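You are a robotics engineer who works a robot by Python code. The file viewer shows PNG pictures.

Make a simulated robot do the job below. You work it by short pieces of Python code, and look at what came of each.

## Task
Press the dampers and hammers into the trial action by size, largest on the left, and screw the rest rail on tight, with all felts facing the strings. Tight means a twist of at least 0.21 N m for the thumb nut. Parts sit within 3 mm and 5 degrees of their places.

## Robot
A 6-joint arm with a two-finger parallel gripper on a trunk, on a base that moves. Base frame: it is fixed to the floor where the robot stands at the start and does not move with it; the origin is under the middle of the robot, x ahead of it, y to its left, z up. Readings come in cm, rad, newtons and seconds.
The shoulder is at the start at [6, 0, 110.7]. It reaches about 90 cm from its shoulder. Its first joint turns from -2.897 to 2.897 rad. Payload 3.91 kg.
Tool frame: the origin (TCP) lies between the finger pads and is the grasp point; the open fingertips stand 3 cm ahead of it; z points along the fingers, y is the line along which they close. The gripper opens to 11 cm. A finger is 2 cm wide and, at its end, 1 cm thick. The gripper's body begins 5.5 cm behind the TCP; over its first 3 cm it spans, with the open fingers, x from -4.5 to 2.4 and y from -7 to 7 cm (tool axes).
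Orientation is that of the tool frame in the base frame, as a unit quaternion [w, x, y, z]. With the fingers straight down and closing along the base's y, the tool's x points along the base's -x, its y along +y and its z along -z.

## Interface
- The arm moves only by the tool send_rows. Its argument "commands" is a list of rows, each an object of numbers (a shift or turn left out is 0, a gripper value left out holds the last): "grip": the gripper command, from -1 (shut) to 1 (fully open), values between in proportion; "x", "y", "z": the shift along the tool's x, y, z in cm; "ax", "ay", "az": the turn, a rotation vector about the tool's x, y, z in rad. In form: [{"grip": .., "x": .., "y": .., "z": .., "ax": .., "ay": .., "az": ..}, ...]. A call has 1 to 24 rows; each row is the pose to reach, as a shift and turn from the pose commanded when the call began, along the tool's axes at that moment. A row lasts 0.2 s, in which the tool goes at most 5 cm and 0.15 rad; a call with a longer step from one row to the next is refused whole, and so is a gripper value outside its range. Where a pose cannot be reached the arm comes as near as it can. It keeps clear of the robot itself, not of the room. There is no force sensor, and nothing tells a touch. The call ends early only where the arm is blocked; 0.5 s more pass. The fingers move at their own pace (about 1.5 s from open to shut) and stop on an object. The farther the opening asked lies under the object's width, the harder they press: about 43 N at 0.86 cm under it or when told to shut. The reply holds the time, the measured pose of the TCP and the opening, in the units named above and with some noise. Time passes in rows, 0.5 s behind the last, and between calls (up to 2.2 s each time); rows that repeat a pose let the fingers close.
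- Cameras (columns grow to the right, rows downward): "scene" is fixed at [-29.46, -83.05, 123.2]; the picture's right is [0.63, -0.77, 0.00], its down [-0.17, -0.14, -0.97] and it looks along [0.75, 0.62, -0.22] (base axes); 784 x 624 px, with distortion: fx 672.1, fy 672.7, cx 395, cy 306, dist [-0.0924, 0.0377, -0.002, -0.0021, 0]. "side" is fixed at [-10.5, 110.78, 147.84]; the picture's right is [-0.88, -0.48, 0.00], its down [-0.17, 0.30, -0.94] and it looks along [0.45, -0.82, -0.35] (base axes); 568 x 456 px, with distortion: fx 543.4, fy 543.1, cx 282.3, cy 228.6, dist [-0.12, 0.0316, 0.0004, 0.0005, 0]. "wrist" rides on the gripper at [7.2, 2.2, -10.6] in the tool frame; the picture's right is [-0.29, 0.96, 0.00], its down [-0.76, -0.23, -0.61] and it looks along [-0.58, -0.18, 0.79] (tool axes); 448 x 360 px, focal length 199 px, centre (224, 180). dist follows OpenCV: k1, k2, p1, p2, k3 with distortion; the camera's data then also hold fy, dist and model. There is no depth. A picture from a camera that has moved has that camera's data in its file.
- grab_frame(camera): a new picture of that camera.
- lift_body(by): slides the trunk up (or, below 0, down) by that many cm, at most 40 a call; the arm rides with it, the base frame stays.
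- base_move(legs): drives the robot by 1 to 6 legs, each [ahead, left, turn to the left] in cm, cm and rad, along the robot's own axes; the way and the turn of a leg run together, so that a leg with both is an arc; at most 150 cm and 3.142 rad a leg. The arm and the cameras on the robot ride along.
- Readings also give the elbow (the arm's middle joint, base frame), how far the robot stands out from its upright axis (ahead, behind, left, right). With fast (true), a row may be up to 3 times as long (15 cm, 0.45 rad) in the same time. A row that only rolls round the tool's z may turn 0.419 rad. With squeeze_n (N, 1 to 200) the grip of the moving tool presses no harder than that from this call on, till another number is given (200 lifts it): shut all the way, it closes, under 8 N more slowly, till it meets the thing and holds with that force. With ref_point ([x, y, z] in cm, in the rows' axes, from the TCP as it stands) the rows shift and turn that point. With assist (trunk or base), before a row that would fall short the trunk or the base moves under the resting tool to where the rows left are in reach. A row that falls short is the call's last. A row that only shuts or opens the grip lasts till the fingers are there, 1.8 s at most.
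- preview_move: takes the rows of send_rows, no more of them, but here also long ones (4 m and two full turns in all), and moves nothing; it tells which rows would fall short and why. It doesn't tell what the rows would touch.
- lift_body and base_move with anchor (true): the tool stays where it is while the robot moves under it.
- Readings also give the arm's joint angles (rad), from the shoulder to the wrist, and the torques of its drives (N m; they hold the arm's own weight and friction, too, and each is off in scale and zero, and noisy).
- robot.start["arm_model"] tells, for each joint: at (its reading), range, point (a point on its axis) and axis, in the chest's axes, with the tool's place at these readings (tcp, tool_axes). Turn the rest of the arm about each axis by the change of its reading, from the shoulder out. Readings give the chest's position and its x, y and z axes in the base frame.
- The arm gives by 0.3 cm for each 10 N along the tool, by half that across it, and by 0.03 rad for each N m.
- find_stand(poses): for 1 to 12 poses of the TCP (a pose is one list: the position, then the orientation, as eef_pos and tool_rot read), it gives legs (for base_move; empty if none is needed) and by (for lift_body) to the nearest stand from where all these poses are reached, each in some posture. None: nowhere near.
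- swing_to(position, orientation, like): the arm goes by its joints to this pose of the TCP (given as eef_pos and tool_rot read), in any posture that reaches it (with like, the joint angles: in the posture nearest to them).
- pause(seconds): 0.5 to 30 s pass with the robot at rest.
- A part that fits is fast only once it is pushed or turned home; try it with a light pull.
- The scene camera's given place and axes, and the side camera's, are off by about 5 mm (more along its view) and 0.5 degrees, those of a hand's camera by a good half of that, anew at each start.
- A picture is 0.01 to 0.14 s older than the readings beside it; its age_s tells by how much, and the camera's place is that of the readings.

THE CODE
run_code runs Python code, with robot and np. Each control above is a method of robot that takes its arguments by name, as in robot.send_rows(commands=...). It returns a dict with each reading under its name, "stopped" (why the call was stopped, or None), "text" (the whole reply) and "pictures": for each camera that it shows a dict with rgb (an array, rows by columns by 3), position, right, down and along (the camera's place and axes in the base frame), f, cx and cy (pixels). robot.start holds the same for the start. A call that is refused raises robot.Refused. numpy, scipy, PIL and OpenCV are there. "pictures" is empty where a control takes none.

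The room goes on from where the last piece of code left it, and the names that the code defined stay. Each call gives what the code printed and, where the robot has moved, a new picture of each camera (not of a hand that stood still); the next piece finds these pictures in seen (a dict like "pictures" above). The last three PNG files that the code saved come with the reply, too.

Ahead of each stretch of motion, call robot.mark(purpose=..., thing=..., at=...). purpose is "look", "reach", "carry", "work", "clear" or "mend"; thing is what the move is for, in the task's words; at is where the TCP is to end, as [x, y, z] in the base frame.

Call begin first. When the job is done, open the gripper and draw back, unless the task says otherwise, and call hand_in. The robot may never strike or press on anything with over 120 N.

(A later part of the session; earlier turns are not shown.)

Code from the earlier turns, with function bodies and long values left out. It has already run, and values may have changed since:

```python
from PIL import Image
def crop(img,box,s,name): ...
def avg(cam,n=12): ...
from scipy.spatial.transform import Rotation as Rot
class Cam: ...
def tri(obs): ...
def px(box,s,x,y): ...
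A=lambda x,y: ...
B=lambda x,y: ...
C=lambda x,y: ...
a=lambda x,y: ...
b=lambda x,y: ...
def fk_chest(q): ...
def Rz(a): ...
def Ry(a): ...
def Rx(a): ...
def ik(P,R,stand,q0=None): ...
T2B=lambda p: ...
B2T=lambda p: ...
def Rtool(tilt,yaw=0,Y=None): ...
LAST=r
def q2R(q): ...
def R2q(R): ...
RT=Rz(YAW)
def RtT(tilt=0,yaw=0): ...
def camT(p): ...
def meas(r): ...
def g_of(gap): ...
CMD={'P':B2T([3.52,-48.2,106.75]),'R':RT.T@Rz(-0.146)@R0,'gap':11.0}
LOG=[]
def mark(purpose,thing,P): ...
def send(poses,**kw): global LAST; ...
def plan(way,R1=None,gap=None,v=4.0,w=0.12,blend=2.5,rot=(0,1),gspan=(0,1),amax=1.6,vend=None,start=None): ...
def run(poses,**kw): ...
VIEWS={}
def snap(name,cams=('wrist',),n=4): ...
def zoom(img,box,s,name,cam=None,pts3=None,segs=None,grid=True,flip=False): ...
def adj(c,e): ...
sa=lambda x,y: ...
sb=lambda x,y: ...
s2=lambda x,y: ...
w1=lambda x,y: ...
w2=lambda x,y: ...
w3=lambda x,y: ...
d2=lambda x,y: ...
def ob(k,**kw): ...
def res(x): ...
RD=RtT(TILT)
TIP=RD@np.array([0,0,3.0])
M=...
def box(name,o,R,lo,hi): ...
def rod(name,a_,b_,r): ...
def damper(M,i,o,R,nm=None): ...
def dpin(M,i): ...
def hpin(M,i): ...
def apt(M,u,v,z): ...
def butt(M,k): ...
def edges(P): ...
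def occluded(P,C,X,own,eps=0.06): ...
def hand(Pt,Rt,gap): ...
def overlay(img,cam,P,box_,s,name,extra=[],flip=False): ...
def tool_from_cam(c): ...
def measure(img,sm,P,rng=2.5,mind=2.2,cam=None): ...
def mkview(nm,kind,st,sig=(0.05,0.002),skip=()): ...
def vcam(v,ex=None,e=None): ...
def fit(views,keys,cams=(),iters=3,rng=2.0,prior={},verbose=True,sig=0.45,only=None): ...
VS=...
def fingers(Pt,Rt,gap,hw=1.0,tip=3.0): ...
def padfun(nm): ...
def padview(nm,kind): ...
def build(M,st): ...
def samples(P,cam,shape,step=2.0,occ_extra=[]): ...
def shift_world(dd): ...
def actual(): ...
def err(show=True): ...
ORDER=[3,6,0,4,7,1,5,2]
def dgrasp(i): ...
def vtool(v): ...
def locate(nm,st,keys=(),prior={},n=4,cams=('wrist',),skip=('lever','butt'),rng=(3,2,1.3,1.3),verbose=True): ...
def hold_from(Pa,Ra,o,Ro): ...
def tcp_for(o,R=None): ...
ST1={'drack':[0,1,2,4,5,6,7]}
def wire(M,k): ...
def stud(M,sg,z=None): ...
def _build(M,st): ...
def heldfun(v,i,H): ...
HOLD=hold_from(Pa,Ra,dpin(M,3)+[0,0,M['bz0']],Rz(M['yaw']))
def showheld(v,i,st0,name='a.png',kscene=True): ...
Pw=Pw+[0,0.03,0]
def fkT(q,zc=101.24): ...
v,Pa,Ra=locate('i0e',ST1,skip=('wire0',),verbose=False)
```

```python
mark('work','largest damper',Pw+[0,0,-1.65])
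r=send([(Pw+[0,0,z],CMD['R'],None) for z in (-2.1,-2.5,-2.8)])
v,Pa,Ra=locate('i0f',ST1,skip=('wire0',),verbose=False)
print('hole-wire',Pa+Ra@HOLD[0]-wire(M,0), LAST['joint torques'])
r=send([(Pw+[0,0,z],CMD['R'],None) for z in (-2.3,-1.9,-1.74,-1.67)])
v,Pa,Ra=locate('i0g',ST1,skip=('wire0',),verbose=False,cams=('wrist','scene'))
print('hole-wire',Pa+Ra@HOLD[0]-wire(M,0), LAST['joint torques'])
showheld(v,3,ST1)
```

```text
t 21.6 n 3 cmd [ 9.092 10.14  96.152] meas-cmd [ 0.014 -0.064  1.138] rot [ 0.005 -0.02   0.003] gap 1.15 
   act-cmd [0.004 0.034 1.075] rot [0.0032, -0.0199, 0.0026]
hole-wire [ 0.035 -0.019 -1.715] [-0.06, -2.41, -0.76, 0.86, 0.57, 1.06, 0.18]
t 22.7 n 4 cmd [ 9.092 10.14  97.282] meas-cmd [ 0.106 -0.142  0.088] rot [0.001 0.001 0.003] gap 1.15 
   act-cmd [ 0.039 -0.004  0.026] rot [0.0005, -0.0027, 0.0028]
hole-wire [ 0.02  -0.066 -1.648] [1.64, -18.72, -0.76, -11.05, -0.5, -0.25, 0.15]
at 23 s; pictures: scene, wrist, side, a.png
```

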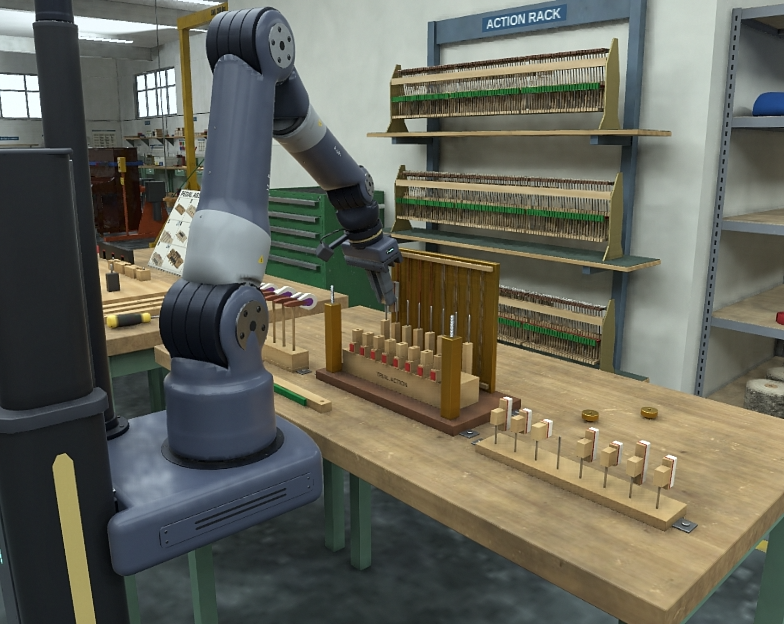

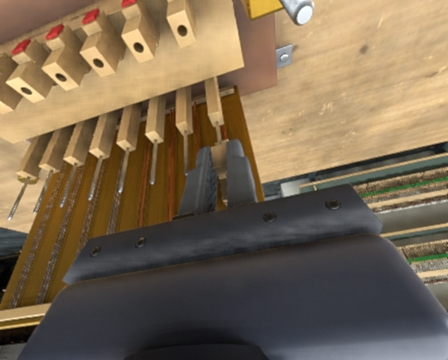

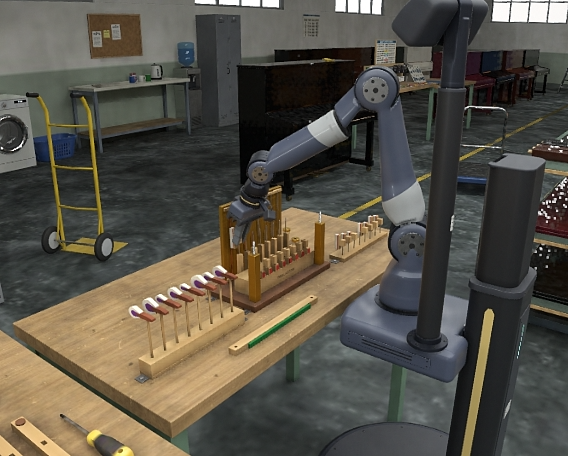

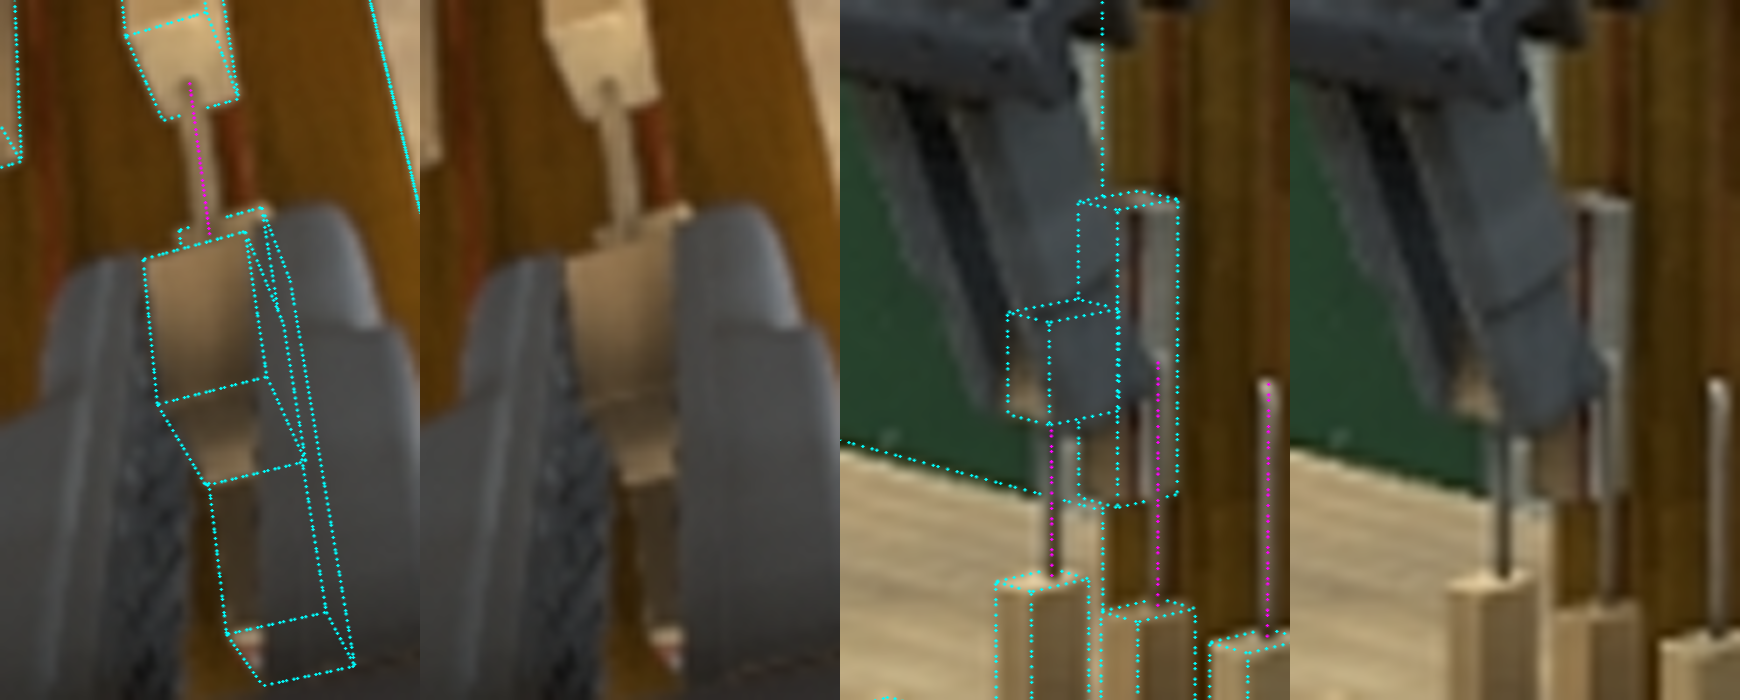

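```python
r=send([(Pw+[0,0,z],CMD['R'],None) for z in (-1.58,)])
v,Pa,Ra=locate('i0h',ST1,skip=('wire0',),verbose=False,cams=('wrist','scene'))
print('hole-wire',Pa+Ra@HOLD[0]-wire(M,0), LAST['joint torques'])
```

```text
t 23.1 n 1 cmd [ 9.092 10.14  97.372] meas-cmd [ 0.033 -0.122 -0.022] rot [ 0.001 -0.001  0.003] gap 1.15 
   act-cmd [ 0.026  0.    -0.002] rot [0.0007, -0.0043, 0.0021]
hole-wire [ 0.011 -0.062 -1.584] [0.81, -19.16, -0.68, -9.72, -0.41, -0.23, 0.15]
at 23 s; pictures: scene, wrist, side
```

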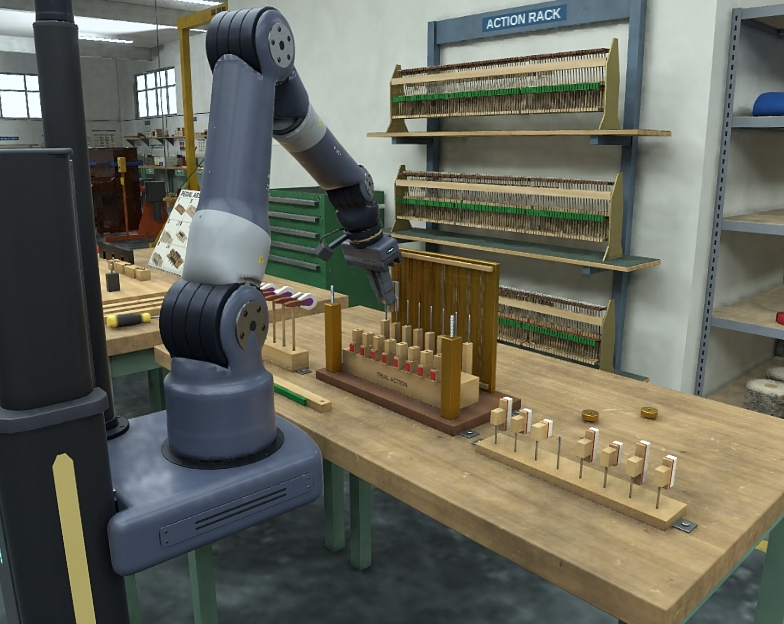

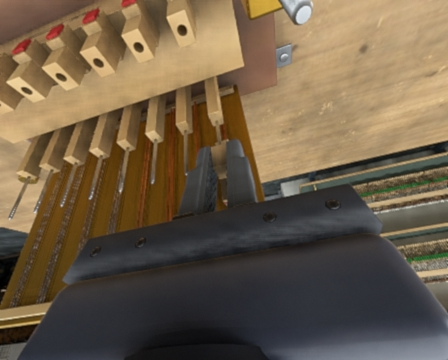

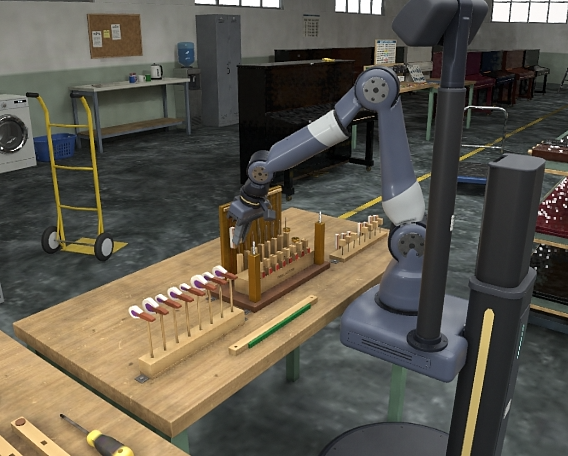

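```python
def jacT(q,Pref):
    J=[]; 
    for i in (0,1,3,4,5,6):
        q2=np.array(q,float); q2[i]+=1e-5; P0,R0_=fkT(q); P1,R1=fkT(q2); w=Rot.from_matrix(R1@R0_.T).as_rotvec()/1e-5
        J.append(np.r_[((P1-P0)/1e-5+np.cross(w,Pref-P0))/100,w])
    return np.array(J)
free=np.mean([[0.44,-18.36,-0.73,-9.9,-0.29,-0.33,0.19],[1.01,-17.72,-0.48,-10.48,-0.12,-0.18,0.1],[0.48,-17.8,-0.62,-9.71,-0.2,-0.2,0.16],[0.81,-19.16,-0.68,-9.72,-0.41,-0.23,0.15]],0)
for nm,tq in (('i0c',[-0.04,-7.94,-0.48,-2.66,0.26,0.66,0.24]),('i0f',[-0.06,-2.41,-0.76,0.86,0.57,1.06,0.18])):
    J=jacT(VIEWS[nm]['q'],wire(M,0)); dt=(np.array(tq)-free)[[0,1,3,4,5,6]]
    print(nm,'wrench on hand',np.linalg.solve(J,-dt),'force only',np.linalg.lstsq(J[:,:3]/np.array([.4,.6,.5,.1,.1,.05])[:,None],-dt/np.array([.4,.6,.5,.1,.1,.05]),rcond=None)[:2])
d=snap('chk',('scene','side'),8)
Pa,Ra=VIEWS['i0h']['act']; body=[box('B',Pa,Ra,[-4.5,-7,-8.5],[2.4,7,-5.5])]
zoom(d['scene'],(320,215,430,330),10,'a.png'); zoom(d['side'],(210,170,295,260),12,'b.png')
overlay(d['scene'],vcam(VS[0]),body,(320,215,430,330),10,'c.png');
```

```text
i0c wrench on hand [-0.53  -2.442 24.381  0.284  0.861  0.244] force only (array([-3.576, -1.895, 23.711]), array([8.386]))
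i0f wrench on hand [-2.454 -2.849 37.066  0.099  0.922  0.108] force only (array([-6.007, -2.98 , 36.443]), array([5.564]))
at 23 s; pictures: a.png, b.png, c.png
```

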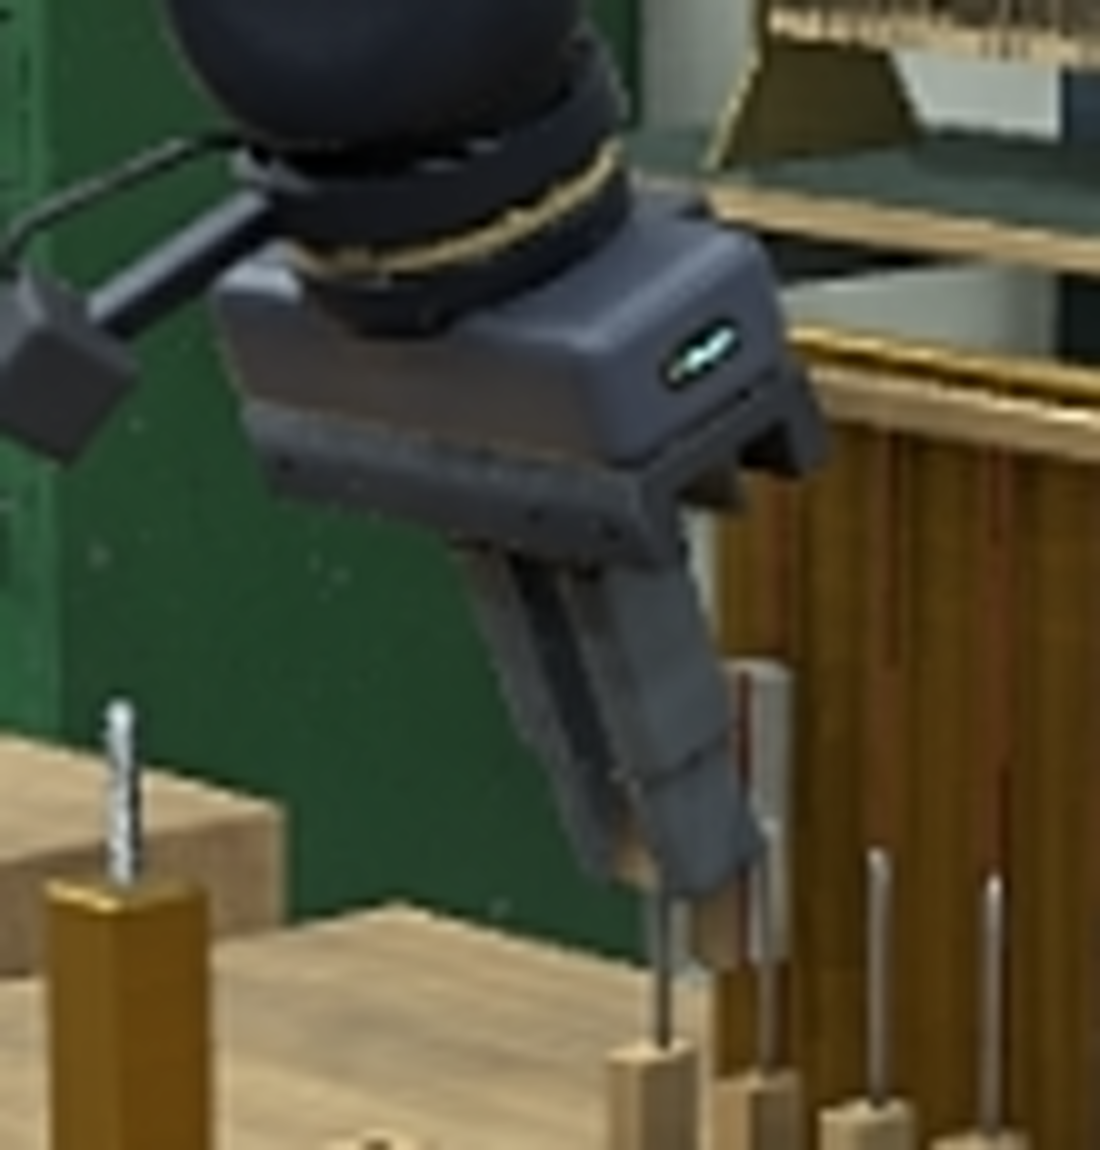

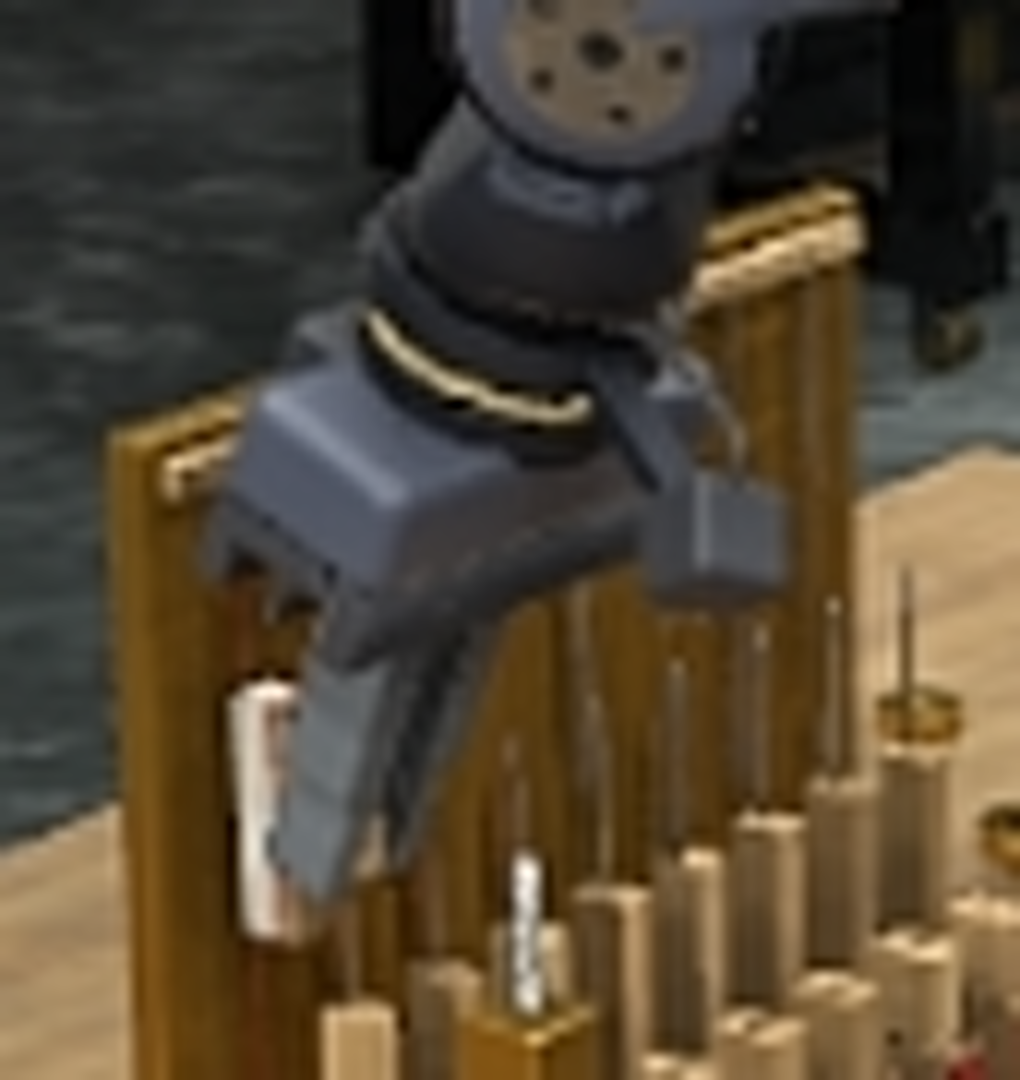

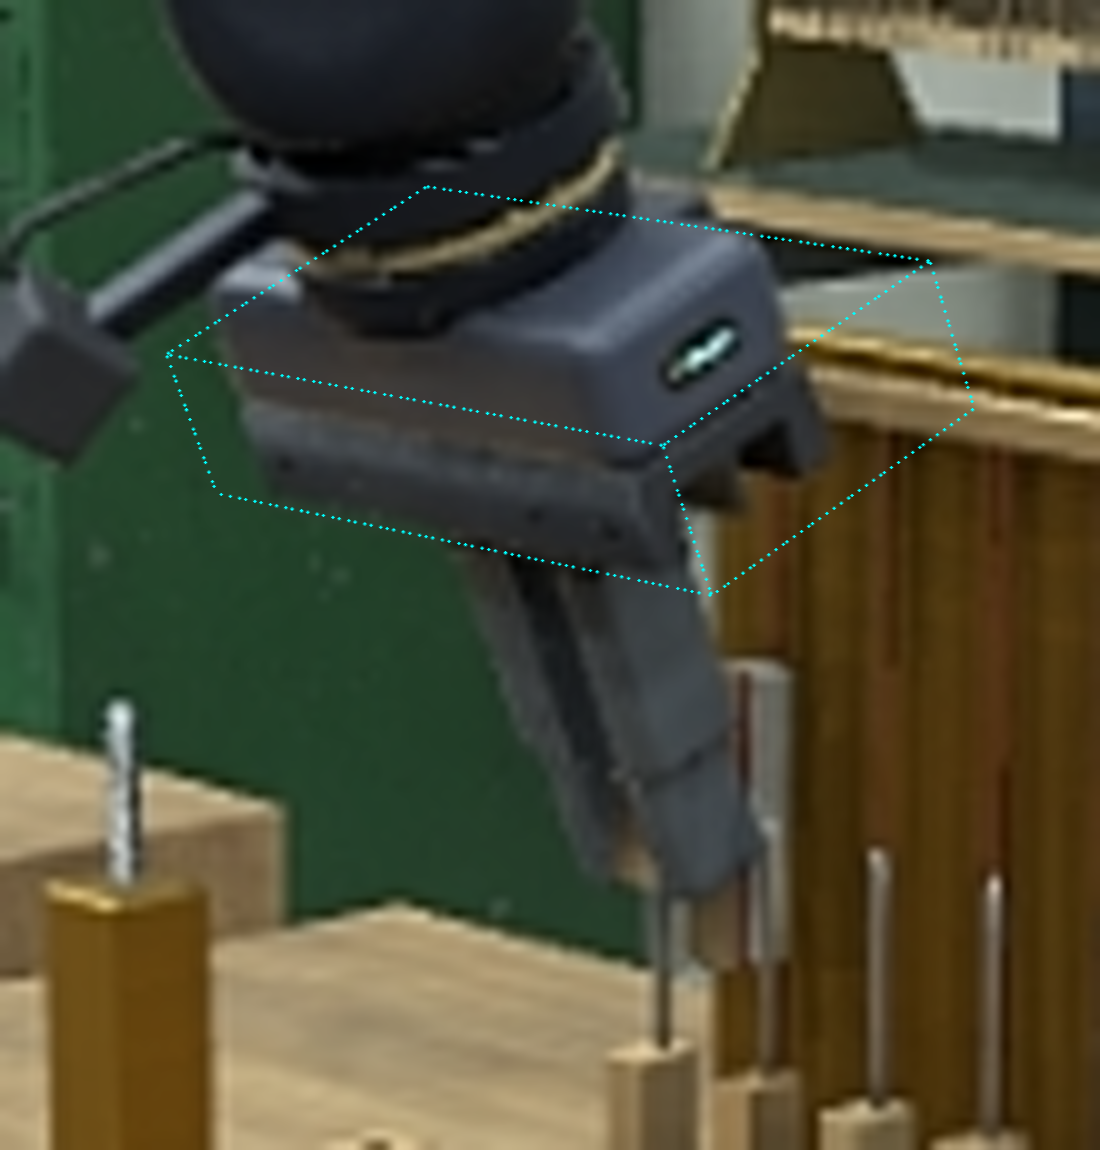

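```python
def heldoffs(nm,i,H):
    vv=VIEWS[nm]['view']; P=heldfun(vv,i,H)(M); cam=vcam(vv); Pa,Ra=vtool(vv)
    occ=[o for o in hand(Pa,Ra,1.25)]
    sm=samples(P,cam,vv['img'].shape,1.0,occ); off,stg,ok=measure(vv['img'],sm,P,2.0,mind=1.5,cam=cam)
    return {int(e):(round(float(np.median(off[(sm['e']==e)&ok])),2),int(((sm['e']==e)&ok).sum())) for e in np.unique(sm['e'][ok])}
for nm in ('c0','h0','i0','i0b','i0c','i0d','i0e','i0f','i0g','i0h'): print(nm,heldoffs(nm,3,HOLD))
Image.fromarray(np.hstack([zoom(VIEWS[nm]['wrist'],(205,125,240,205),9,None) for nm in ('i0b','i0c','i0f','i0g','i0h')])).save('a.png')
Image.fromarray(np.hstack([zoom(VIEWS[nm]['scene'],(378,270,408,325),12,None) for nm in ('i0b','i0c','i0g','i0h')])).save('b.png')
```

```text
c0 {4: (0.08, 11), 6: (-0.14, 11), 7: (0.25, 3), 16: (-0.4, 8), 18: (-0.23, 1), 20: (-0.76, 19)}
h0 {4: (0.08, 11), 6: (1.13, 12), 7: (0.27, 3), 16: (-0.25, 8), 18: (-0.17, 1), 20: (0.12, 19)}
i0 {4: (0.23, 11), 6: (1.05, 7), 7: (0.25, 3), 16: (-0.51, 8), 18: (-0.14, 1), 20: (0.25, 19)}
i0b {4: (0.17, 11), 6: (1.04, 12), 7: (0.29, 3), 16: (-0.45, 7), 18: (-0.35, 1), 20: (0.12, 19)}
i0c {4: (0.15, 11), 6: (1.27, 8), 7: (0.28, 3), 16: (-0.57, 8), 18: (-0.37, 1), 20: (-0.05, 19)}
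i0d {4: (0.27, 10), 6: (-0.28, 9), 7: (0.28, 3), 16: (-0.38, 7), 18: (-0.25, 1), 20: (0.13, 19)}
i0e {4: (0.25, 9), 6: (-0.19, 10), 7: (0.3, 3), 16: (-0.33, 7), 18: (-0.15, 1), 20: (0.2, 19)}
i0f {4: (0.35, 11), 6: (1.1, 11), 7: (0.33, 3), 16: (-0.34, 8), 18: (-0.28, 1), 20: (0.26, 19)}
i0g {4: (0.25, 10), 6: (1.1, 9), 7: (0.29, 3), 16: (-0.39, 8), 18: (-0.26, 1), 20: (0.17, 19)}
i0h {4: (0.23, 10), 6: (-0.25, 10), 7: (0.3, 3), 16: (-0.33, 7), 18: (-0.21, 1), 20: (0.05, 19)}
at 23 s; pictures: a.png, b.png
```

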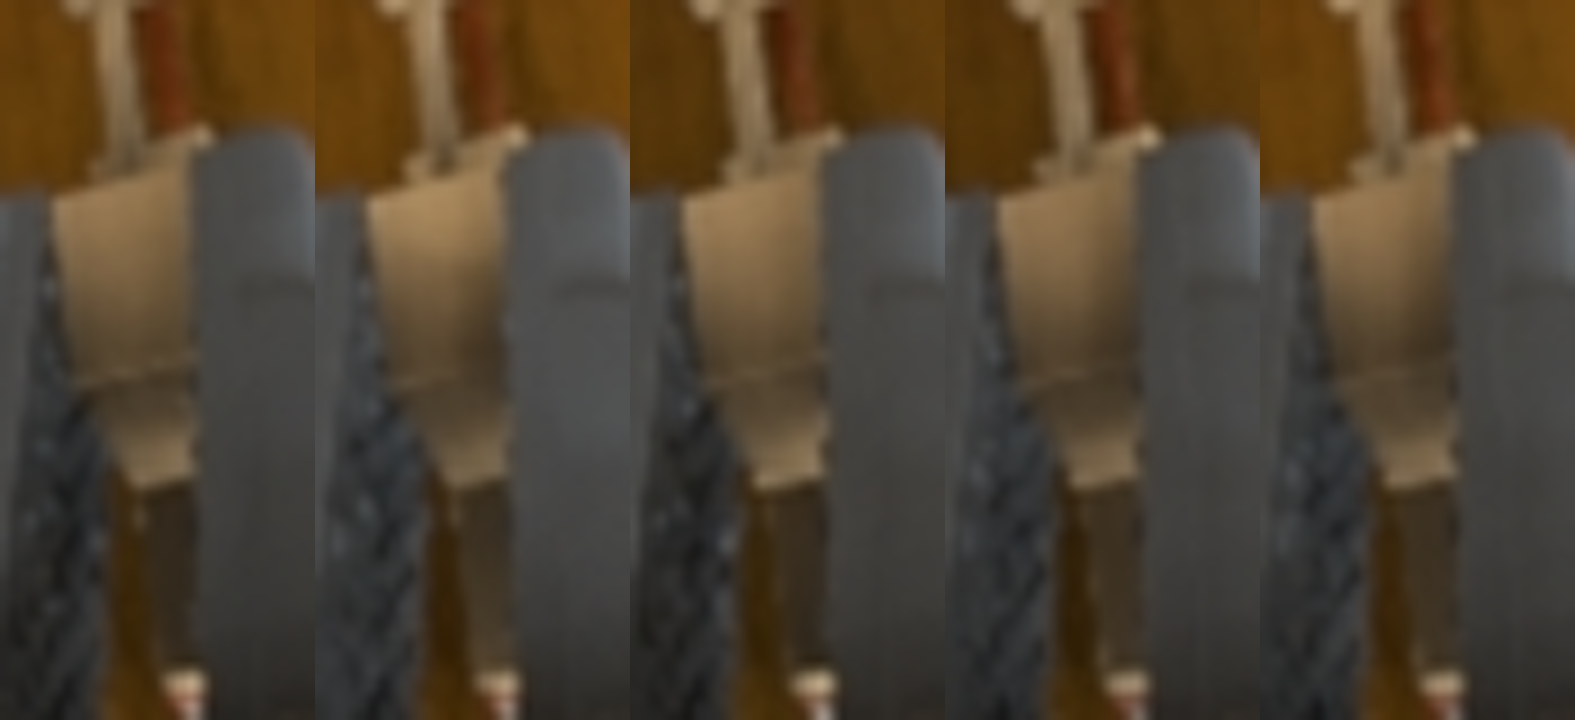

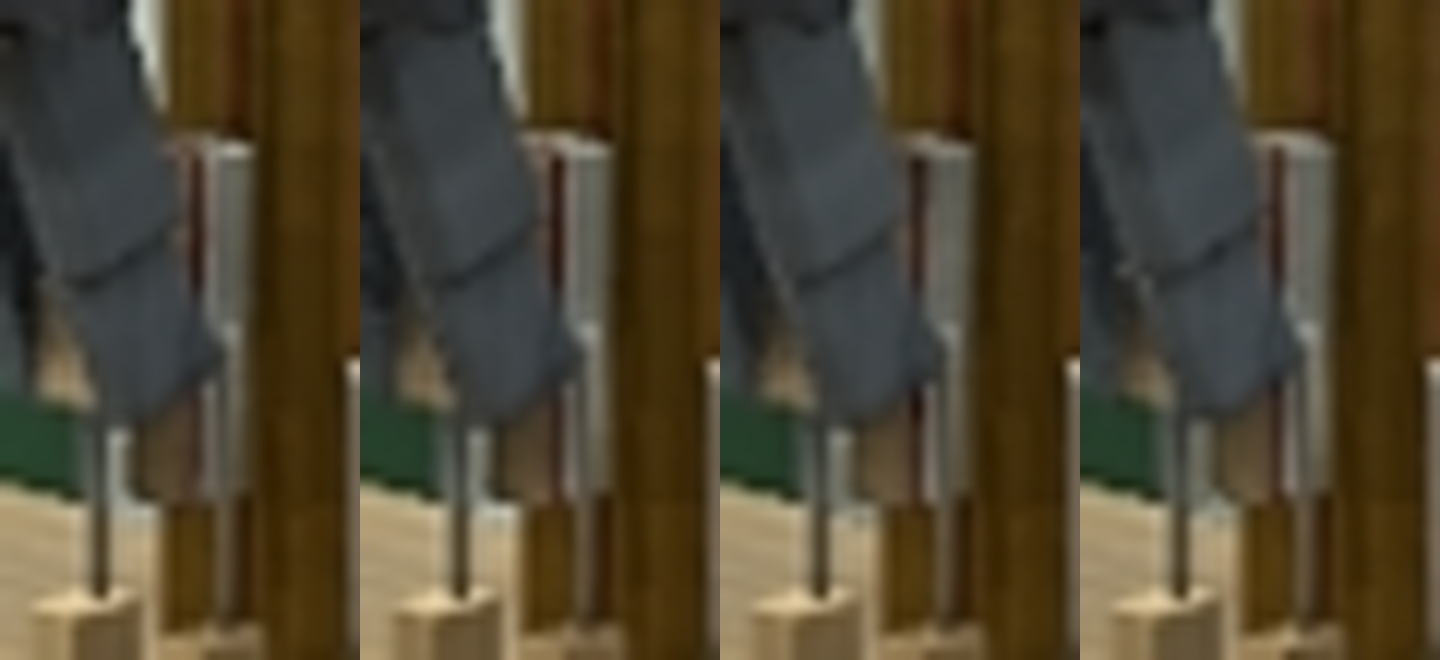

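```python
def pressrows(Pw,R,zs,seat=-1.655,gap=None):
    out=[]
    for z in zs:
        o=max(0,seat-z); out.append((Pw+[0.1*o,0,z],Ry(0.012*o)@R,gap))
    return out
RC=CMD['R']
r=send(pressrows(Pw,RC,(-2.0,-2.5,-2.9,-3.2)))
v,Pa,Ra=locate('i0i',ST1,skip=('wire0',),verbose=False,cams=('wrist','scene'))
print('hole-wire',Pa+Ra@HOLD[0]-wire(M,0), LAST['joint torques'],heldoffs('i0i',3,HOLD))
J=jacT(VIEWS['i0i']['q'],wire(M,0)); print(np.linalg.solve(J,-(np.array(LAST['joint torques'])-free)[[0,1,3,4,5,6]]))
Image.fromarray(np.hstack([zoom(VIEWS[nm]['wrist'],(200,105,240,205),8,None) for nm in ('i0b','i0c','i0f','i0i')])).save('a.png')
Image.fromarray(np.hstack([zoom(VIEWS[nm]['scene'],(378,270,408,325),12,None) for nm in ('i0b','i0c','i0g','i0i')])).save('b.png')
```

```text
t 24.1 n 4 cmd [ 9.247 10.14  95.752] meas-cmd [-0.016 -0.016  1.498] rot [ 0.002 -0.024  0.003] gap 1.15 
   act-cmd [-0.085  0.009  1.47 ] rot [0.0026, -0.0263, 0.0027]
hole-wire [ 0.065 -0.047 -1.73 ] [0.36, 3.48, -0.83, 2.3, 0.55, 0.92, 0.18] {4: (0.3, 10), 6: (-0.28, 8), 7: (0.27, 3), 16: (-0.45, 8), 18: (-0.04, 1), 20: (0.12, 19)}
[-10.98   -5.236  49.255   0.523   0.222   0.263]
at 24 s; pictures: scene, wrist, side, a.png, b.png
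```

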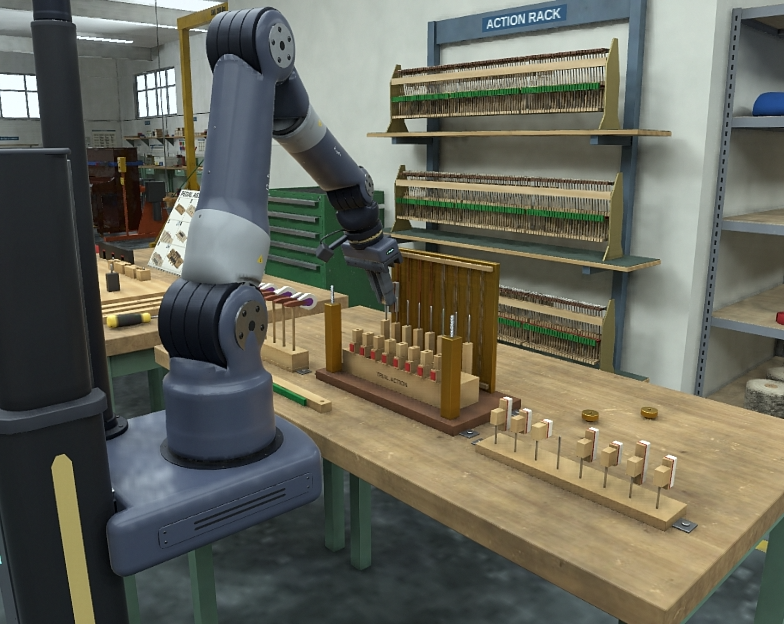

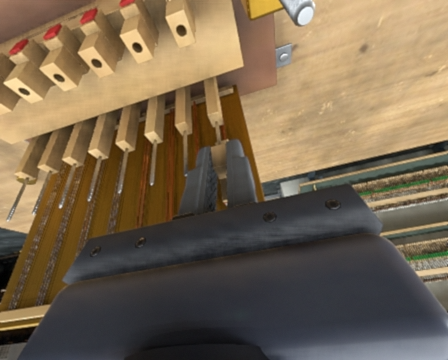

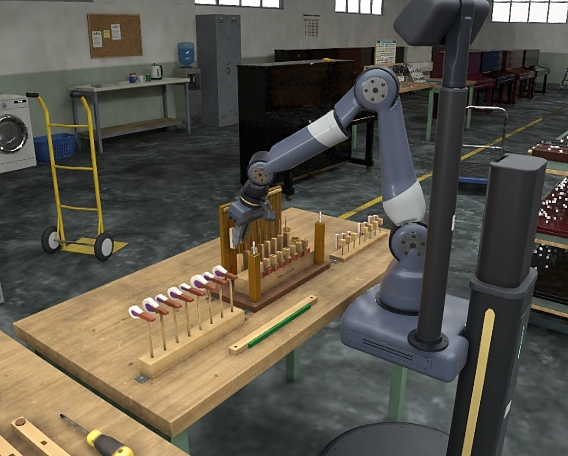

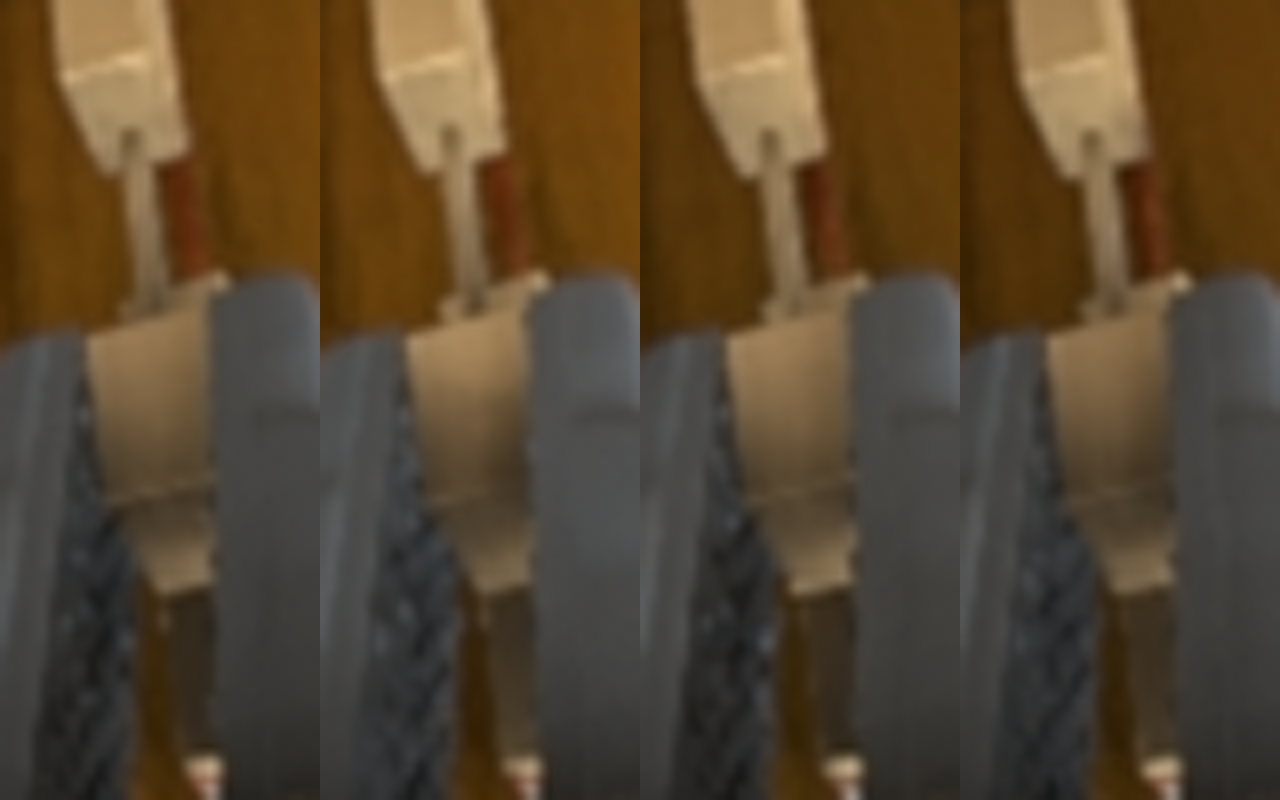

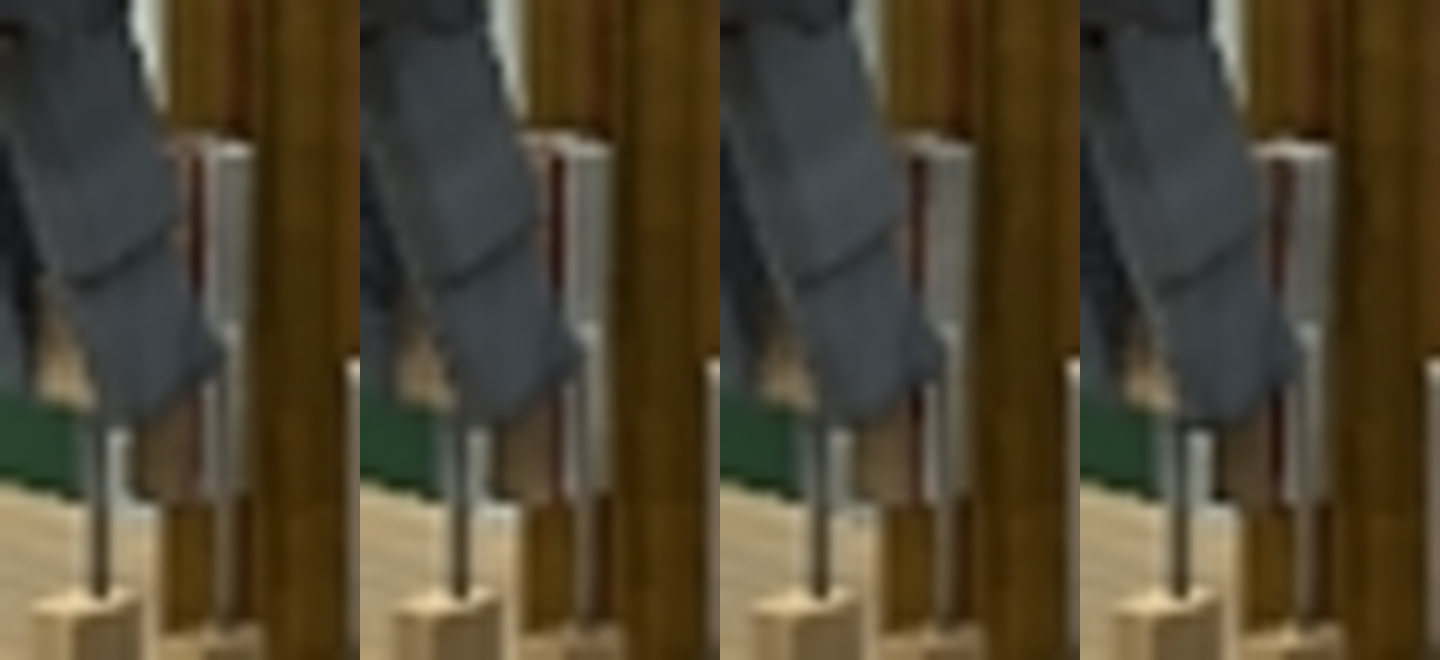

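```python
GAPD=2.2; ZT=RD@np.array([0,0,1.0])
STATE={'drack':[0,1,2,4,5,6,7],'dset':[]}
def st_now(): return {k:list(v_) for k,v_ in STATE.items()}
def leave_damper(k,Pw,R):
    """ease off, open; returns rows and the end pose"""
    Pe=Pw+[0,0,-1.78]
    return [(Pw+[0.03,0,-2.1],R,None),(Pe,R,None),(Pe,R,GAPD)],(Pe,R,GAPD)
def to_damper(i,start):
    P0=start[0]; tip0=P0+TIP; Pg=dgrasp(i)+[0,0,-0.08]
    way=[P0-5.5*ZT]
    if tip0[1]>-9: way+=[np.array([4.5,tip0[1]-6,100.5])-TIP]
    way+=[np.array([3.0,-20,100.3])-TIP,Pg-6.5*ZT,Pg]
    bl=[2.0]+([4.] if tip0[1]>-9 else [])+[5.,3.0]
    return plan(way,RD,blend=bl,vend=(1.5,0.9),start=start),Pg
def check_path(pl,off): print(np.array([p[0]+off for p in pl]).round(2))
mark('clear','largest damper',Pw+[0,0,-1.78]-5.5*ZT)
rows,st_=leave_damper(0,Pw,RC); r=send(rows)
STATE['dset'].append(0); M['sz0']=94.36
v,Pa,Ra=locate('r0',st_now(),keys=['su0','sv0','sz0','sy0'],cams=('wrist','scene'))
overlay(v['img'],vcam(v),build(M,st_now()),(170,90,270,210),8,'a.png',v['occ'])
pl,Pg=to_damper(6,st_); check_path(pl,TIP)
```

```text
t 25.0 n 3 cmd [ 9.092 10.14  97.172] meas-cmd [ 0.003 -0.126 -0.002] rot [0.    0.005 0.005] gap 2.27 
su0=-0.013(0.088)  sv0=-0.019(0.021)  sz0=94.352(0.067)  sy0=0.017(0.009)
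r0 wrist 609 mad 0.139 [-0.1057, -0.0244, 0.0335, 0.0024, 0.0002, 0.0009]
   act-cmd [ 0.043 -0.002 -0.065] rot [-0.0022, 0.0006, 0.0026]
[[  9.85  10.14  95.3 ]
 [  8.92  10.14  97.61]
 [  7.88   9.5   99.31]
 [  6.53   7.47  99.94]
 [  4.94   4.04 100.35]
 [  4.25   0.15 100.47]
 [  4.01  -3.8  100.43]
 [  3.76  -7.75 100.4 ]
 [  3.52 -11.7  100.37]
 [  3.27 -15.65 100.33]
 [  2.86 -19.57  99.96]
 [  2.23 -23.37  99.09]
 [  1.42 -27.04  97.84]
 [  0.6  -30.7   96.57]
 [ -0.22 -34.35  95.29]
 [ -1.04 -38.01  94.01]
 [ -1.86 -41.67  92.74]
 [ -2.63 -45.1   91.54]
 [ -2.8  -47.1   90.15]
 [ -2.16 -47.8   87.95]
 [ -1.42 -47.81  86.1 ]
 [ -1.07 -47.81  85.24]
 [ -0.8  -47.81  84.57]]
at 25 s; pictures: scene, wrist, side, a.png
```

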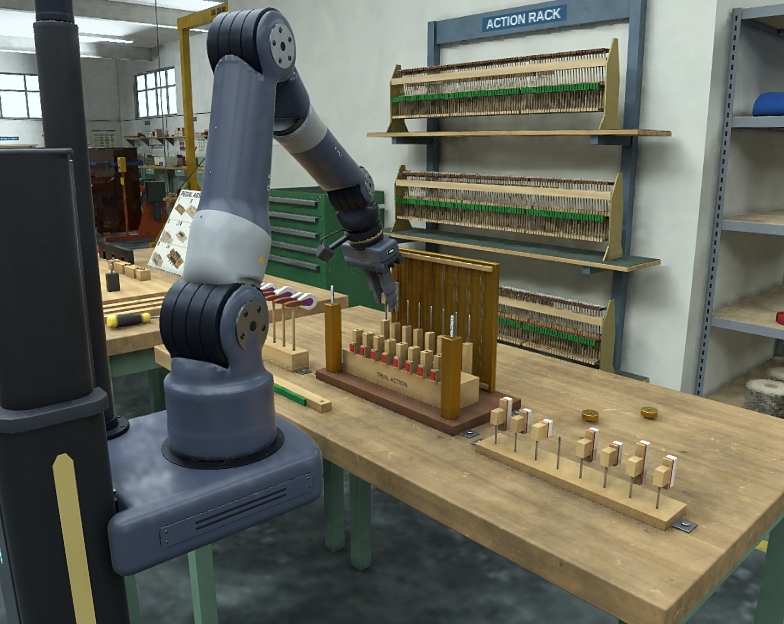

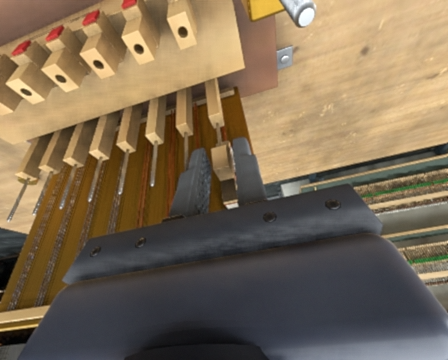

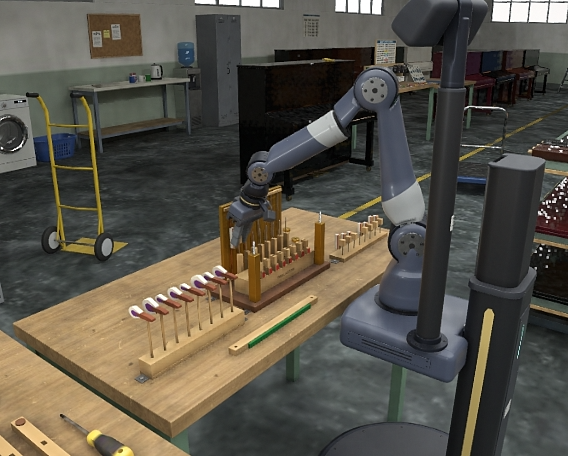

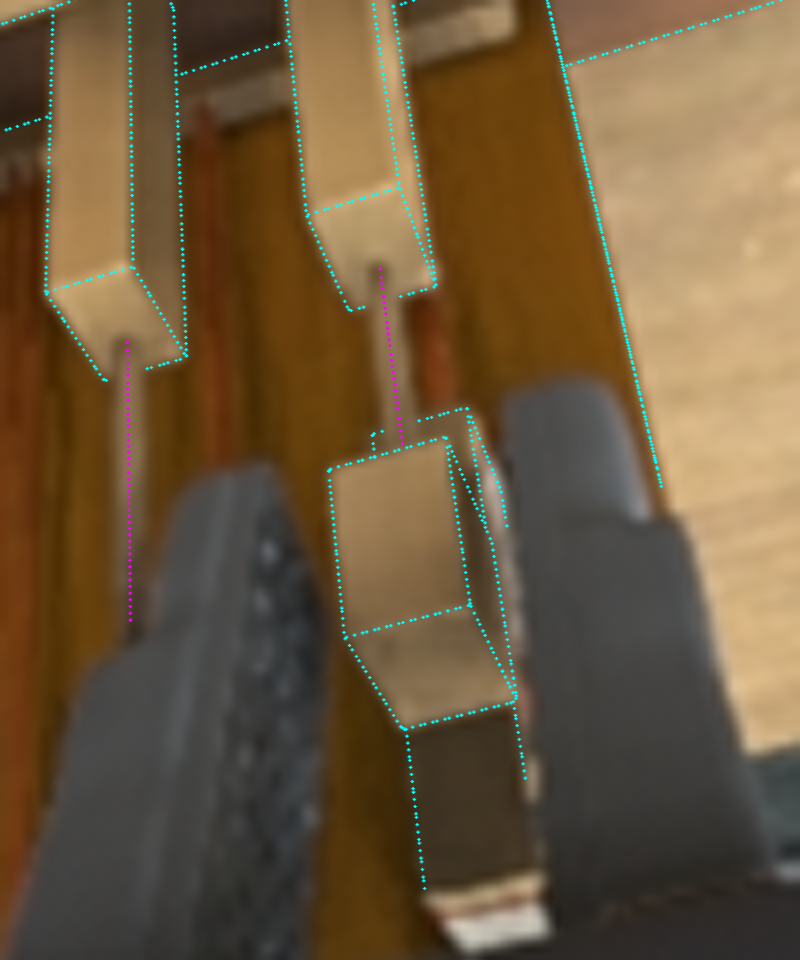

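```python
locate.__defaults__=((),{},3,('wrist',),(),(3,2,1.3,1.3),False)
def grip_damper(k):
    global HOLD
    i=ORDER[k]
    v,Pa,Ra=locate(f'g{k}',st_now()); dP=dgrasp(i)-Pa; print('to centre',dP)
    assert np.abs(dP).max()<0.45
    dP[2]=0; dP[0]=0
    rows=[(CMD['P']+dP,CMD['R'],None)] if abs(dP[1])>0.05 else []
    P1=rows[0][0] if rows else CMD['P']
    r=send(rows+[(P1,CMD['R'],0.0)])
    v,Pa,Ra=locate(f'c{k}',st_now(),skip=(f'D{i}',))
    HOLD=hold_from(Pa,Ra,dpin(M,i)+[0,0,M['bz0']],Rz(M['yaw'])); print('hold',HOLD[0],heldoffs(f'c{k}',i,HOLD))
    assert 1.05<r['finger_gap']<1.25
    return v
def carry_damper(k):
    i=ORDER[k]; W=wire(M,k); off=tcp_for([0,0,0]); under=max(0,M[f'dh{i}']/2-1.0)
    zc=96.0+under+0.65; p0=CMD['P']
    way=[p0+[0,0,8.5],np.array([4.0,-22.5,99.8])+off]; bl=[4,6]
    way+=[np.array([6.0,W[1]-2.0,max(zc+0.3,98.7)])+off,np.array([W[0],W[1],zc])+off,W+[0,0,0.5]+off]; bl+=[4,0.8]
    if zc<97.3: way=way[:-2]+[np.array([W[0],W[1],97.3])+off,way[-1]]
    mark('carry',f'damper {k+1} by size',W+[0,0,-1.65]+off)
    pl=plan(way,RD,blend=bl,vend=(1.6,0.8)); r=run(pl)
    STATE['drack'].remove(i)
    v,Pa,Ra=locate(f'h{k}',st_now(),cams=('wrist','scene'),skip=(f'wire{k}',))
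    dlt=Pa+Ra@HOLD[0]-W; print('hole-wire',dlt,'tilt',Rot.from_matrix(Ra@HOLD[1]@Rz(-M['yaw'])).as_rotvec().round(4),heldoffs(f'h{k}',i,HOLD))
    showheld(v,i,st_now())
    return dlt
mark('reach','damper 2 by size',Pg)
r=run(pl)
v=grip_damper(1)
overlay(v['img'],vcam(v),build(M,st_now()),(130,60,330,220),6,'a.png',v['occ']);
```

```text
t 30.8 n 23 cmd [ -1.924 -47.807  87.347] meas-cmd [0.059 0.144 0.143] rot [0.001 0.005 0.003] gap 2.27 
   act-cmd [-0.049  0.093  0.111] rot [0.0015, 0.0021, 0.0024]
to centre [ 0.049 -0.093 -0.031]
t 31.7 n 2 cmd [ -1.924 -47.899  87.347] meas-cmd [-0.138  0.066  0.073] rot [0.001 0.005 0.003] gap 1.14 
   act-cmd [-0.127  0.05   0.1  ] rot [0.0024, 0.0016, 0.003]
hold [0.246 0.034 3.028] {1: (0.47, 11), 4: (-0.05, 3), 6: (-0.48, 9), 7: (0.11, 2), 8: (0.28, 19), 13: (-0.34, 1), 20: (0.08, 16)}
at 32 s; pictures: scene, wrist, side, a.png
```

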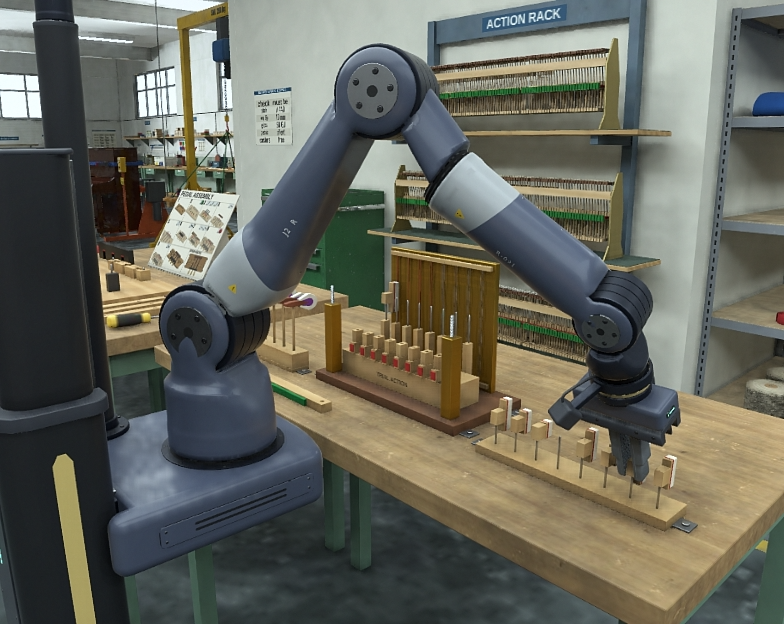

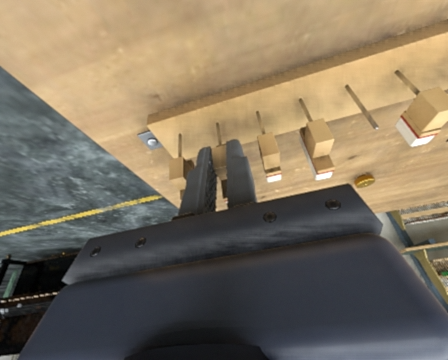

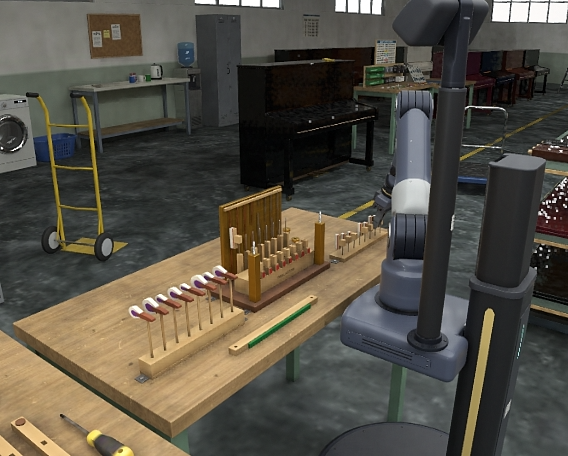

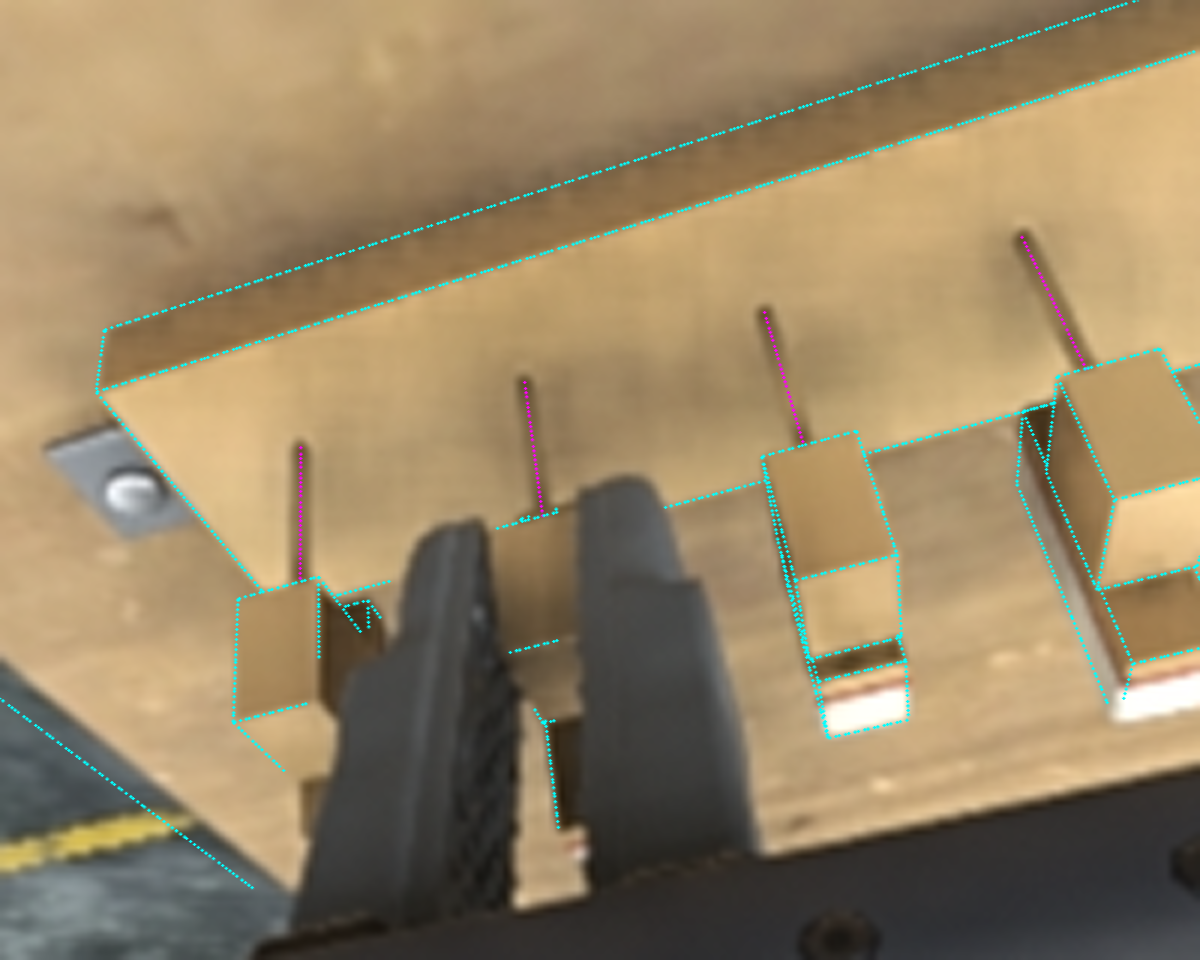

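```python
HOLD[0][1]=0.02
dlt=carry_damper(1)
```

```text
t 37.3 n 22 cmd [ 8.99   7.168 99.4  ] meas-cmd [ 0.162 -0.027  0.15 ] rot [ 0.001 -0.001  0.003] gap 1.14 
   act-cmd [0.064 0.104 0.093] rot [0.0018, -0.002, 0.0005]
hole-wire [0.07  0.11  0.595] tilt [-0.001 -0.004 -0.002] {1: (-0.12, 11), 4: (-0.1, 3), 6: (0.94, 9), 7: (0.12, 2), 8: (-0.0, 19), 13: (0.3, 2), 20: (-0.16, 8)}
at 37 s; pictures: scene, wrist, side, a.png
```

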